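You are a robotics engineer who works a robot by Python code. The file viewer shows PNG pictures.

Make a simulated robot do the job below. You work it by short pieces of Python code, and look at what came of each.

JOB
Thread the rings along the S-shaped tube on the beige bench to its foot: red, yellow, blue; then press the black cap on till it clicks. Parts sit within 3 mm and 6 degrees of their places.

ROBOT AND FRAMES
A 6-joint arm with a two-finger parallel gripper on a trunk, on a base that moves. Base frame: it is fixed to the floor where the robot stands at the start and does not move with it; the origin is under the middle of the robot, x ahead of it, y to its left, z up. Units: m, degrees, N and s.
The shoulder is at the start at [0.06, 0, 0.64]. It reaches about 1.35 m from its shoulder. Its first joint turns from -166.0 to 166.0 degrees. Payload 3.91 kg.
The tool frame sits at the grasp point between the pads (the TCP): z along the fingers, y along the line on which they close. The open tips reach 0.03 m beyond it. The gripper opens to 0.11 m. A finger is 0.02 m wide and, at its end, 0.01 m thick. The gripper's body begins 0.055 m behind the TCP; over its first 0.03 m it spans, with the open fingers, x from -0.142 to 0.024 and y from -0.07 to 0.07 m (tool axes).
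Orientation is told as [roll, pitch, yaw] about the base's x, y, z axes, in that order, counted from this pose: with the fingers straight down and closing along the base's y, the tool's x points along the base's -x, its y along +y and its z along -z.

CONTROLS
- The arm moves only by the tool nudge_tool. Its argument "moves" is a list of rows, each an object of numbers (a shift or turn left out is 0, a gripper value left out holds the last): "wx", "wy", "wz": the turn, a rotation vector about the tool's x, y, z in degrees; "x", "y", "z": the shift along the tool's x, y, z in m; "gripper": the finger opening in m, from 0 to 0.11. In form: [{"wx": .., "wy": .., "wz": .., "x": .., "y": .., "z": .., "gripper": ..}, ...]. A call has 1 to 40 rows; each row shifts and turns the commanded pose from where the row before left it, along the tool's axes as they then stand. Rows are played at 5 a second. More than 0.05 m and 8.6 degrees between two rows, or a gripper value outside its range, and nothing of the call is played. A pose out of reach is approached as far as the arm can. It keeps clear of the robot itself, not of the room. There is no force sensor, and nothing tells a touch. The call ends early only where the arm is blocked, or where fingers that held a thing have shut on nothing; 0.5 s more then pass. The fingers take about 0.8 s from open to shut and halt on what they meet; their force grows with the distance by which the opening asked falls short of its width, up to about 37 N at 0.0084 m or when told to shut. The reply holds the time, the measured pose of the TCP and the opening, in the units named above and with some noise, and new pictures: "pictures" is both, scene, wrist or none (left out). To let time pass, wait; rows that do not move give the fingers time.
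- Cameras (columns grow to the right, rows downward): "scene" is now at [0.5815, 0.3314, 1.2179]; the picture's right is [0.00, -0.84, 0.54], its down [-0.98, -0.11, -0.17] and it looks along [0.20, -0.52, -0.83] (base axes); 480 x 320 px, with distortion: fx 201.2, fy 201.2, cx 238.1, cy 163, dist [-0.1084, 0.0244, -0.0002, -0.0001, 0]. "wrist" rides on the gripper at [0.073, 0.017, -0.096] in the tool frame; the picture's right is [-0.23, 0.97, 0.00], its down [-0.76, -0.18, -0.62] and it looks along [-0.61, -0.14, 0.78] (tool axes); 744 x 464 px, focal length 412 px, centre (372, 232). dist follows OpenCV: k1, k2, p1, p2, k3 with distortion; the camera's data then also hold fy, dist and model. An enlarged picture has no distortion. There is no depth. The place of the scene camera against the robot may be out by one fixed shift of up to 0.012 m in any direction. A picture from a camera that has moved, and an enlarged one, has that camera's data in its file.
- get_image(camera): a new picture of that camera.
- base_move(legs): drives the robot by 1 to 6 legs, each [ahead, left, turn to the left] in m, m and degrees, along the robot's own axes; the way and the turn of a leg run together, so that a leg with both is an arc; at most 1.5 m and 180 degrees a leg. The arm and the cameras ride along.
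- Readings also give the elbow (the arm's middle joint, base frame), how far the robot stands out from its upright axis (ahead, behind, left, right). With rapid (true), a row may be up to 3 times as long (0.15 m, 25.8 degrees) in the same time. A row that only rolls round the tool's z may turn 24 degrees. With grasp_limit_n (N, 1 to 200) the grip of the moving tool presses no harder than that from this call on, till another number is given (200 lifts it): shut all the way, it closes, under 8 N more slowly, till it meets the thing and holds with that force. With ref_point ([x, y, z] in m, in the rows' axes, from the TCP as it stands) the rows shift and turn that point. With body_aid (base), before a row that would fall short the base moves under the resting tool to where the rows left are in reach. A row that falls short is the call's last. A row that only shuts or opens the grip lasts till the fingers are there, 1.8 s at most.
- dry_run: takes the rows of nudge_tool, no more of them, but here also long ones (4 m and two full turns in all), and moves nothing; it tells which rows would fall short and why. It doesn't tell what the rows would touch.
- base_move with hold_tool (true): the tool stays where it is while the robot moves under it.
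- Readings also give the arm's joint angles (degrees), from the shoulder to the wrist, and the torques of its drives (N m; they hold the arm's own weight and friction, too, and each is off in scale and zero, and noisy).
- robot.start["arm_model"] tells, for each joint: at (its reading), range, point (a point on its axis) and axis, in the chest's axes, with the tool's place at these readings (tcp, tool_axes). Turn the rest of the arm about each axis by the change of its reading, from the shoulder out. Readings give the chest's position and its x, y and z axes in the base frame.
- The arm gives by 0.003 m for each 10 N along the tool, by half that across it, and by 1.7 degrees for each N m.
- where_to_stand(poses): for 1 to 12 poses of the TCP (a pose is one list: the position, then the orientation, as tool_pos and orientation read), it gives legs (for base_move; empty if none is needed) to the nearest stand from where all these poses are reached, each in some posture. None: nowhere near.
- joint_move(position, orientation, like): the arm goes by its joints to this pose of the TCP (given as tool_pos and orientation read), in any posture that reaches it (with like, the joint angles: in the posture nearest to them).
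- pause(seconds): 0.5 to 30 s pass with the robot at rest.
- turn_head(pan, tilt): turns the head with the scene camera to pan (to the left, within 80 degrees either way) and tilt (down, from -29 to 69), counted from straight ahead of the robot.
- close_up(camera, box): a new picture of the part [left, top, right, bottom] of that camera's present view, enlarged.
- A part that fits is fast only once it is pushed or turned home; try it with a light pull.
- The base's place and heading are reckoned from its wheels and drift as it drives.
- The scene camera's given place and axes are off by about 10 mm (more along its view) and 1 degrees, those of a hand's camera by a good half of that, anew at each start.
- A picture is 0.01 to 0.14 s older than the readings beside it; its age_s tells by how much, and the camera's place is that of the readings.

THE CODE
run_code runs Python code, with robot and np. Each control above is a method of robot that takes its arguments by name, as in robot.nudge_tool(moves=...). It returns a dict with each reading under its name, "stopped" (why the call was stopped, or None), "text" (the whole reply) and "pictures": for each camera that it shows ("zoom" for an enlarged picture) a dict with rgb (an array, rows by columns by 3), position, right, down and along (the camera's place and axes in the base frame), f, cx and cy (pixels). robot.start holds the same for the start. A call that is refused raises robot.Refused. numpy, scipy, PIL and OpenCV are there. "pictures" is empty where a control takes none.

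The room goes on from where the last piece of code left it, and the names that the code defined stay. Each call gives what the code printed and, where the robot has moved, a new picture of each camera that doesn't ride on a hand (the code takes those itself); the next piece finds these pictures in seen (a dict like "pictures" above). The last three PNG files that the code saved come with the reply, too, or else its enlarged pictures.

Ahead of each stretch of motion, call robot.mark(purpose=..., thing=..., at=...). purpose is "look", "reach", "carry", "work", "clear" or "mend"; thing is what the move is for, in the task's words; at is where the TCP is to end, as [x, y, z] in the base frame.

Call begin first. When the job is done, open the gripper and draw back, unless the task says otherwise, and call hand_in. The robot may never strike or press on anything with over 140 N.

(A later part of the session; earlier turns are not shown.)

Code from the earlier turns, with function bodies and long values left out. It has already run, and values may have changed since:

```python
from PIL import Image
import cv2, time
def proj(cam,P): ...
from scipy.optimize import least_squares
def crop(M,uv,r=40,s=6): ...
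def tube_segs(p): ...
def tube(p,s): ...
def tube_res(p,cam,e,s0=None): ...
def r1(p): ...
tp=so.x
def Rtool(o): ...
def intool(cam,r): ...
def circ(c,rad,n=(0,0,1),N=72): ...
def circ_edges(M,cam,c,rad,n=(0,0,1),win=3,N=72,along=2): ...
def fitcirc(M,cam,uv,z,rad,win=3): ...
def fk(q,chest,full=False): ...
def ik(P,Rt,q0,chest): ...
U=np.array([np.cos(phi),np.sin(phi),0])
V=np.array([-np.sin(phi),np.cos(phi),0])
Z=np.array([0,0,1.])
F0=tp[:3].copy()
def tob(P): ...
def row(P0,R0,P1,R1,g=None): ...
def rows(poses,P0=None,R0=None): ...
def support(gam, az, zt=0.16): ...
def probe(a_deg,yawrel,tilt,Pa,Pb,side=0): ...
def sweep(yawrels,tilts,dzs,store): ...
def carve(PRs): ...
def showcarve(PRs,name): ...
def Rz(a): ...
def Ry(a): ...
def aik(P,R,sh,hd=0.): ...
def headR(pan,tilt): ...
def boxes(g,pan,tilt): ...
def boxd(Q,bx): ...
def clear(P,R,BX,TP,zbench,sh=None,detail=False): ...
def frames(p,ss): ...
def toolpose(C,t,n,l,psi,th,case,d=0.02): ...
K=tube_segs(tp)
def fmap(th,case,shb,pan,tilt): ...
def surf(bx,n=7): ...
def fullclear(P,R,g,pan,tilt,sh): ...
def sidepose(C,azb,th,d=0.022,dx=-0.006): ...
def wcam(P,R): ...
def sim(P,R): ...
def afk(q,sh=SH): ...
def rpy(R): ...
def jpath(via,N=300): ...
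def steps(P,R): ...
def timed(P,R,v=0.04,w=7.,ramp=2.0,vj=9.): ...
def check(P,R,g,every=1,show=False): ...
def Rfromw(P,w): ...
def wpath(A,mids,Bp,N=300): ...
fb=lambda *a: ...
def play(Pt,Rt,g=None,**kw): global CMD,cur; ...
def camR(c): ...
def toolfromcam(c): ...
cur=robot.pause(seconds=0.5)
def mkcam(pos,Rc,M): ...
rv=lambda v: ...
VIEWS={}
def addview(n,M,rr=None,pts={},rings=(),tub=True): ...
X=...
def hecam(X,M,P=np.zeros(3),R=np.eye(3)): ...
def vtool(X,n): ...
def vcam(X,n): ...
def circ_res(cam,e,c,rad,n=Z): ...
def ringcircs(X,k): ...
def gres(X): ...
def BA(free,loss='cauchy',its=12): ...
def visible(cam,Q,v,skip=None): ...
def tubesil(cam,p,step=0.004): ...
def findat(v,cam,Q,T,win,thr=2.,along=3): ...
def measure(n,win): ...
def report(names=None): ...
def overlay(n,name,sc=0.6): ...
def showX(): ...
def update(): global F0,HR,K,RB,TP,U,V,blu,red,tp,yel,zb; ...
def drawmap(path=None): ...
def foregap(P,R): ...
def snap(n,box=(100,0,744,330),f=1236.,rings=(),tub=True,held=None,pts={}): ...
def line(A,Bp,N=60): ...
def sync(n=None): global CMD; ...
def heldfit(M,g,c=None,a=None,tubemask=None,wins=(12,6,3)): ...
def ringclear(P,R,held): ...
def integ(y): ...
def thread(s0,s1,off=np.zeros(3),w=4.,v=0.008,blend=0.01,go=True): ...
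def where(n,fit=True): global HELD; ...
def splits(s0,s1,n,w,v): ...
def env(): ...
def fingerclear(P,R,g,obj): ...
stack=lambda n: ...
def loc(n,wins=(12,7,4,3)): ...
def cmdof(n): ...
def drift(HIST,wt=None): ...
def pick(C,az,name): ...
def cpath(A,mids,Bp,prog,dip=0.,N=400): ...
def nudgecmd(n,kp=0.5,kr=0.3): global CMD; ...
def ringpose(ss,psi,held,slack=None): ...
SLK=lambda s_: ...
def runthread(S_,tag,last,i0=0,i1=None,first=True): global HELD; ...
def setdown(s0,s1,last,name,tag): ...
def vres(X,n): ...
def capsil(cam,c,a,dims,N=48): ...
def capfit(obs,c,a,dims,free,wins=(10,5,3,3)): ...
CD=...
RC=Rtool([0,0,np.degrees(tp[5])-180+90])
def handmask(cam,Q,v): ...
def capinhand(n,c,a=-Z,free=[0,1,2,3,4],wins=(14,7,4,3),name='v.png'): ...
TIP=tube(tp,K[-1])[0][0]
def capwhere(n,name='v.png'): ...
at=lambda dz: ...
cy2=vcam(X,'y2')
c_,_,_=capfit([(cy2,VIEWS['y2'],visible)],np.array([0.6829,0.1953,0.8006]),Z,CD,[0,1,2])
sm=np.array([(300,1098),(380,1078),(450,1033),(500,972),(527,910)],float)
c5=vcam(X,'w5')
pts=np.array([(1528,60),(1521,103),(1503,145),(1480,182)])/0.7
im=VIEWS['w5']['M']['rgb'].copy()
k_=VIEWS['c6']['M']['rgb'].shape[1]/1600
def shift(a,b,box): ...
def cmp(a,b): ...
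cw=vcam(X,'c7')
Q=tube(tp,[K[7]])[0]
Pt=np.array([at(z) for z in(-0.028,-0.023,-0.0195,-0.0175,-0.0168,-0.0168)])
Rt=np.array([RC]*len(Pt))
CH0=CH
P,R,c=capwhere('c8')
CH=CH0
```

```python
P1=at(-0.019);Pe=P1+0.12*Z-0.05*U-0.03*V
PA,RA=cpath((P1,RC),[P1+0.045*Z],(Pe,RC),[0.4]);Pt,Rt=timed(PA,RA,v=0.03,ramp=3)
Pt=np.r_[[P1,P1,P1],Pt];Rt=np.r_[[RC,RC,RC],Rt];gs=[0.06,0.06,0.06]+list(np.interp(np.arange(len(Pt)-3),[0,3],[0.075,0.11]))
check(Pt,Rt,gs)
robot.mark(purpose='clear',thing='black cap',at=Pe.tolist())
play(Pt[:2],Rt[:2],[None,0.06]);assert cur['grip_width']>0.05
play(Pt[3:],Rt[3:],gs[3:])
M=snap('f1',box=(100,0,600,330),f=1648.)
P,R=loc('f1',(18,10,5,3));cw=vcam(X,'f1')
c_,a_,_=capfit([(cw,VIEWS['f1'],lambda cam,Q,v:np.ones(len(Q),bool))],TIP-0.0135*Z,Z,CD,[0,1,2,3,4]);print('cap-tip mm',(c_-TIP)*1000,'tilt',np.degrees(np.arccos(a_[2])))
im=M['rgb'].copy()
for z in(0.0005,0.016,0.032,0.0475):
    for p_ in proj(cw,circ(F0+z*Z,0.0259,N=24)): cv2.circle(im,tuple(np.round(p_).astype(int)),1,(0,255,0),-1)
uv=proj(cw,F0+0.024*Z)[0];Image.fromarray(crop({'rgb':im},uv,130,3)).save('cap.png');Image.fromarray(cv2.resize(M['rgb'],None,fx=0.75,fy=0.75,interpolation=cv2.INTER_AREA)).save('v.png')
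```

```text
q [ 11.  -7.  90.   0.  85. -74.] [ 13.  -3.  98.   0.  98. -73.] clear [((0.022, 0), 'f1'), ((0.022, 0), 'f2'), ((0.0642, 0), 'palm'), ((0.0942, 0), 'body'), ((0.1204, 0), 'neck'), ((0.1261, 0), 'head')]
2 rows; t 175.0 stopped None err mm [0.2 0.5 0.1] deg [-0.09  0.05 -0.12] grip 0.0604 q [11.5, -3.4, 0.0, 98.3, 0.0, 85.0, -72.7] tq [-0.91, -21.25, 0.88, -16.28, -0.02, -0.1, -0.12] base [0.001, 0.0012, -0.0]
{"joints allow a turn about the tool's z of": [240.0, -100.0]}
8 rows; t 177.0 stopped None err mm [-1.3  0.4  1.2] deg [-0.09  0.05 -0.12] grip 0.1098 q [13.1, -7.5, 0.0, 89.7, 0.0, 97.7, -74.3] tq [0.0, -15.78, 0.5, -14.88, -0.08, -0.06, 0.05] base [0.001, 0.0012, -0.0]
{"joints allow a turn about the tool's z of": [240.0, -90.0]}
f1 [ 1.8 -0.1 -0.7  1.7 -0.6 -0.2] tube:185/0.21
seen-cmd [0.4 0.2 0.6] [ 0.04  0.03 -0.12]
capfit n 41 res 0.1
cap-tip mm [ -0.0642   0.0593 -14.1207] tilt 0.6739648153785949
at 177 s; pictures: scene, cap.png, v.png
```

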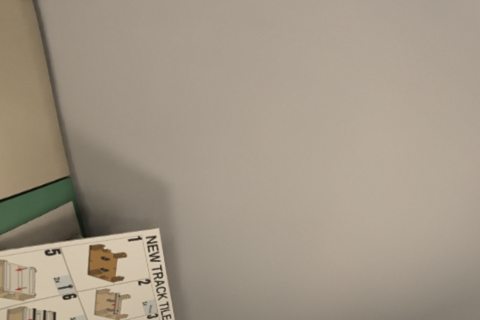

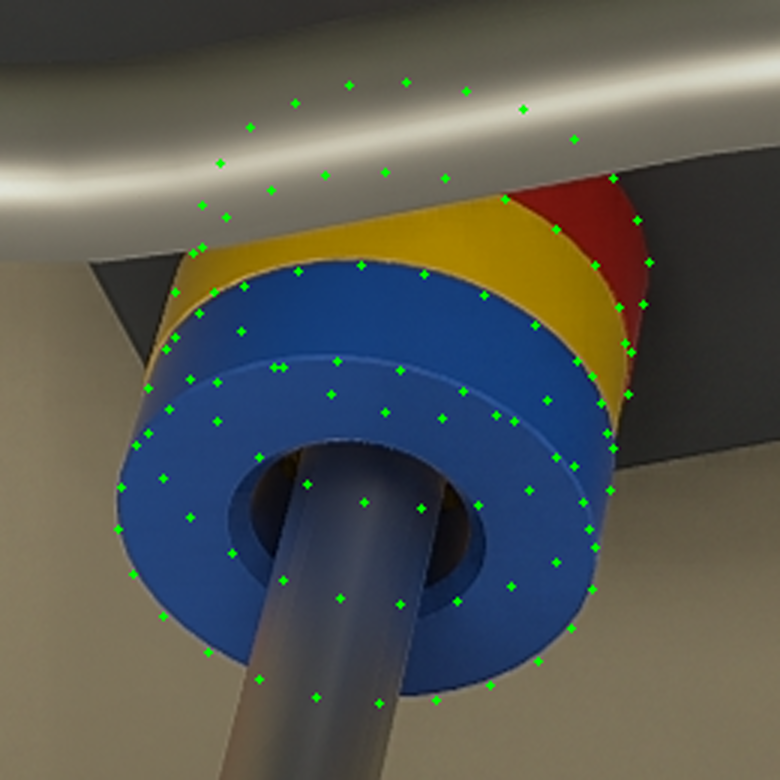

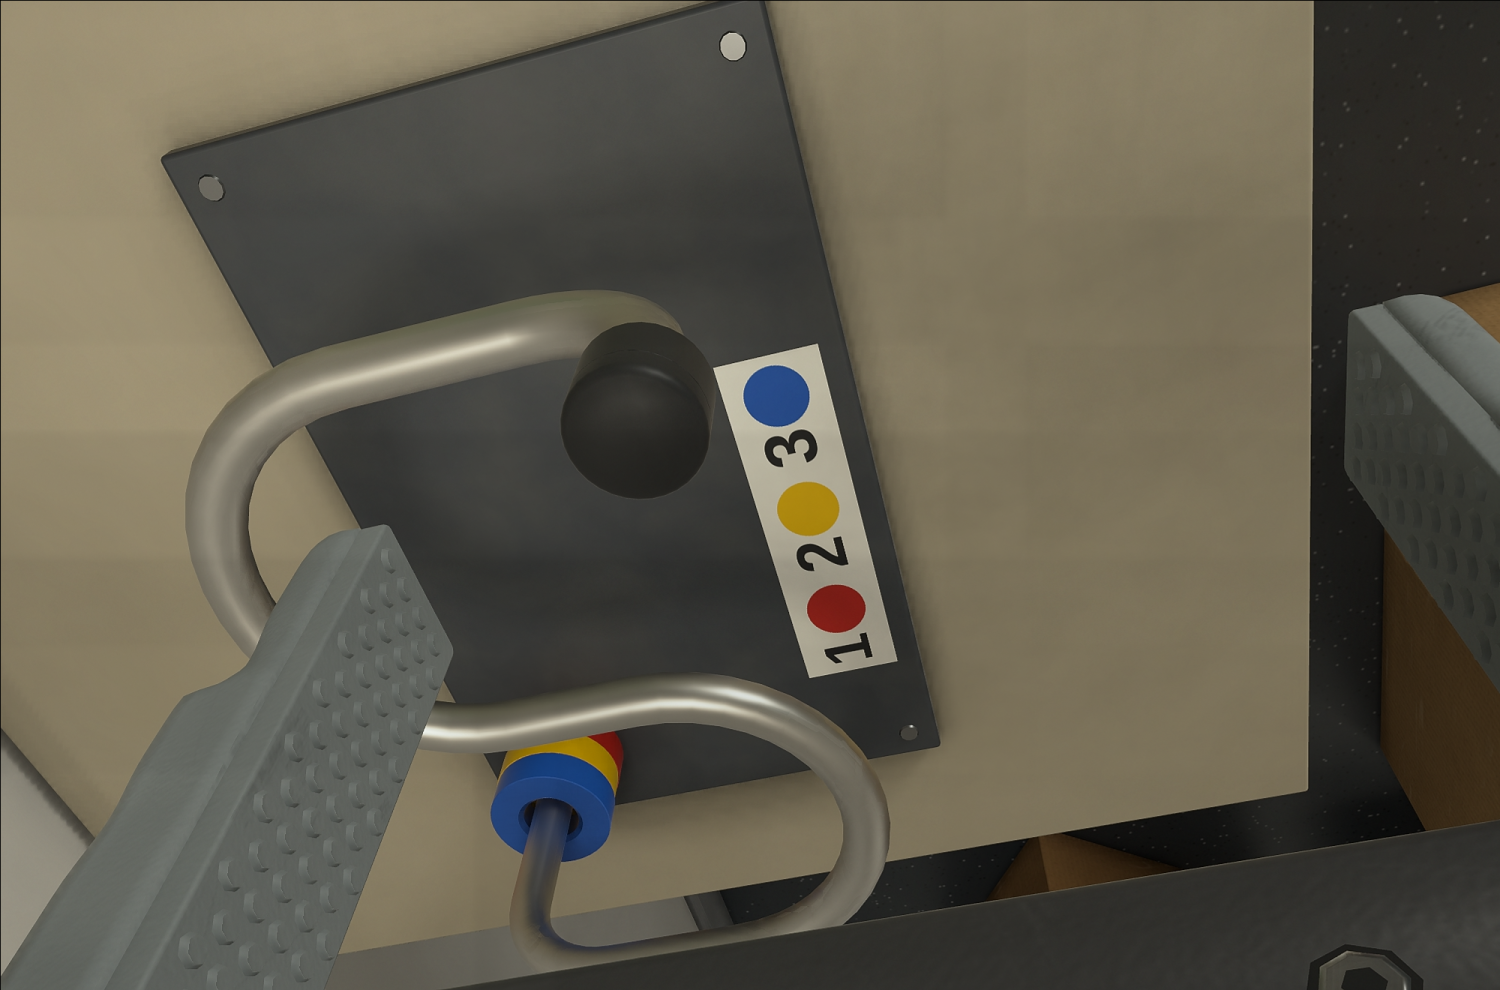

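Request:
hand_in()

```text
Handed in.
```

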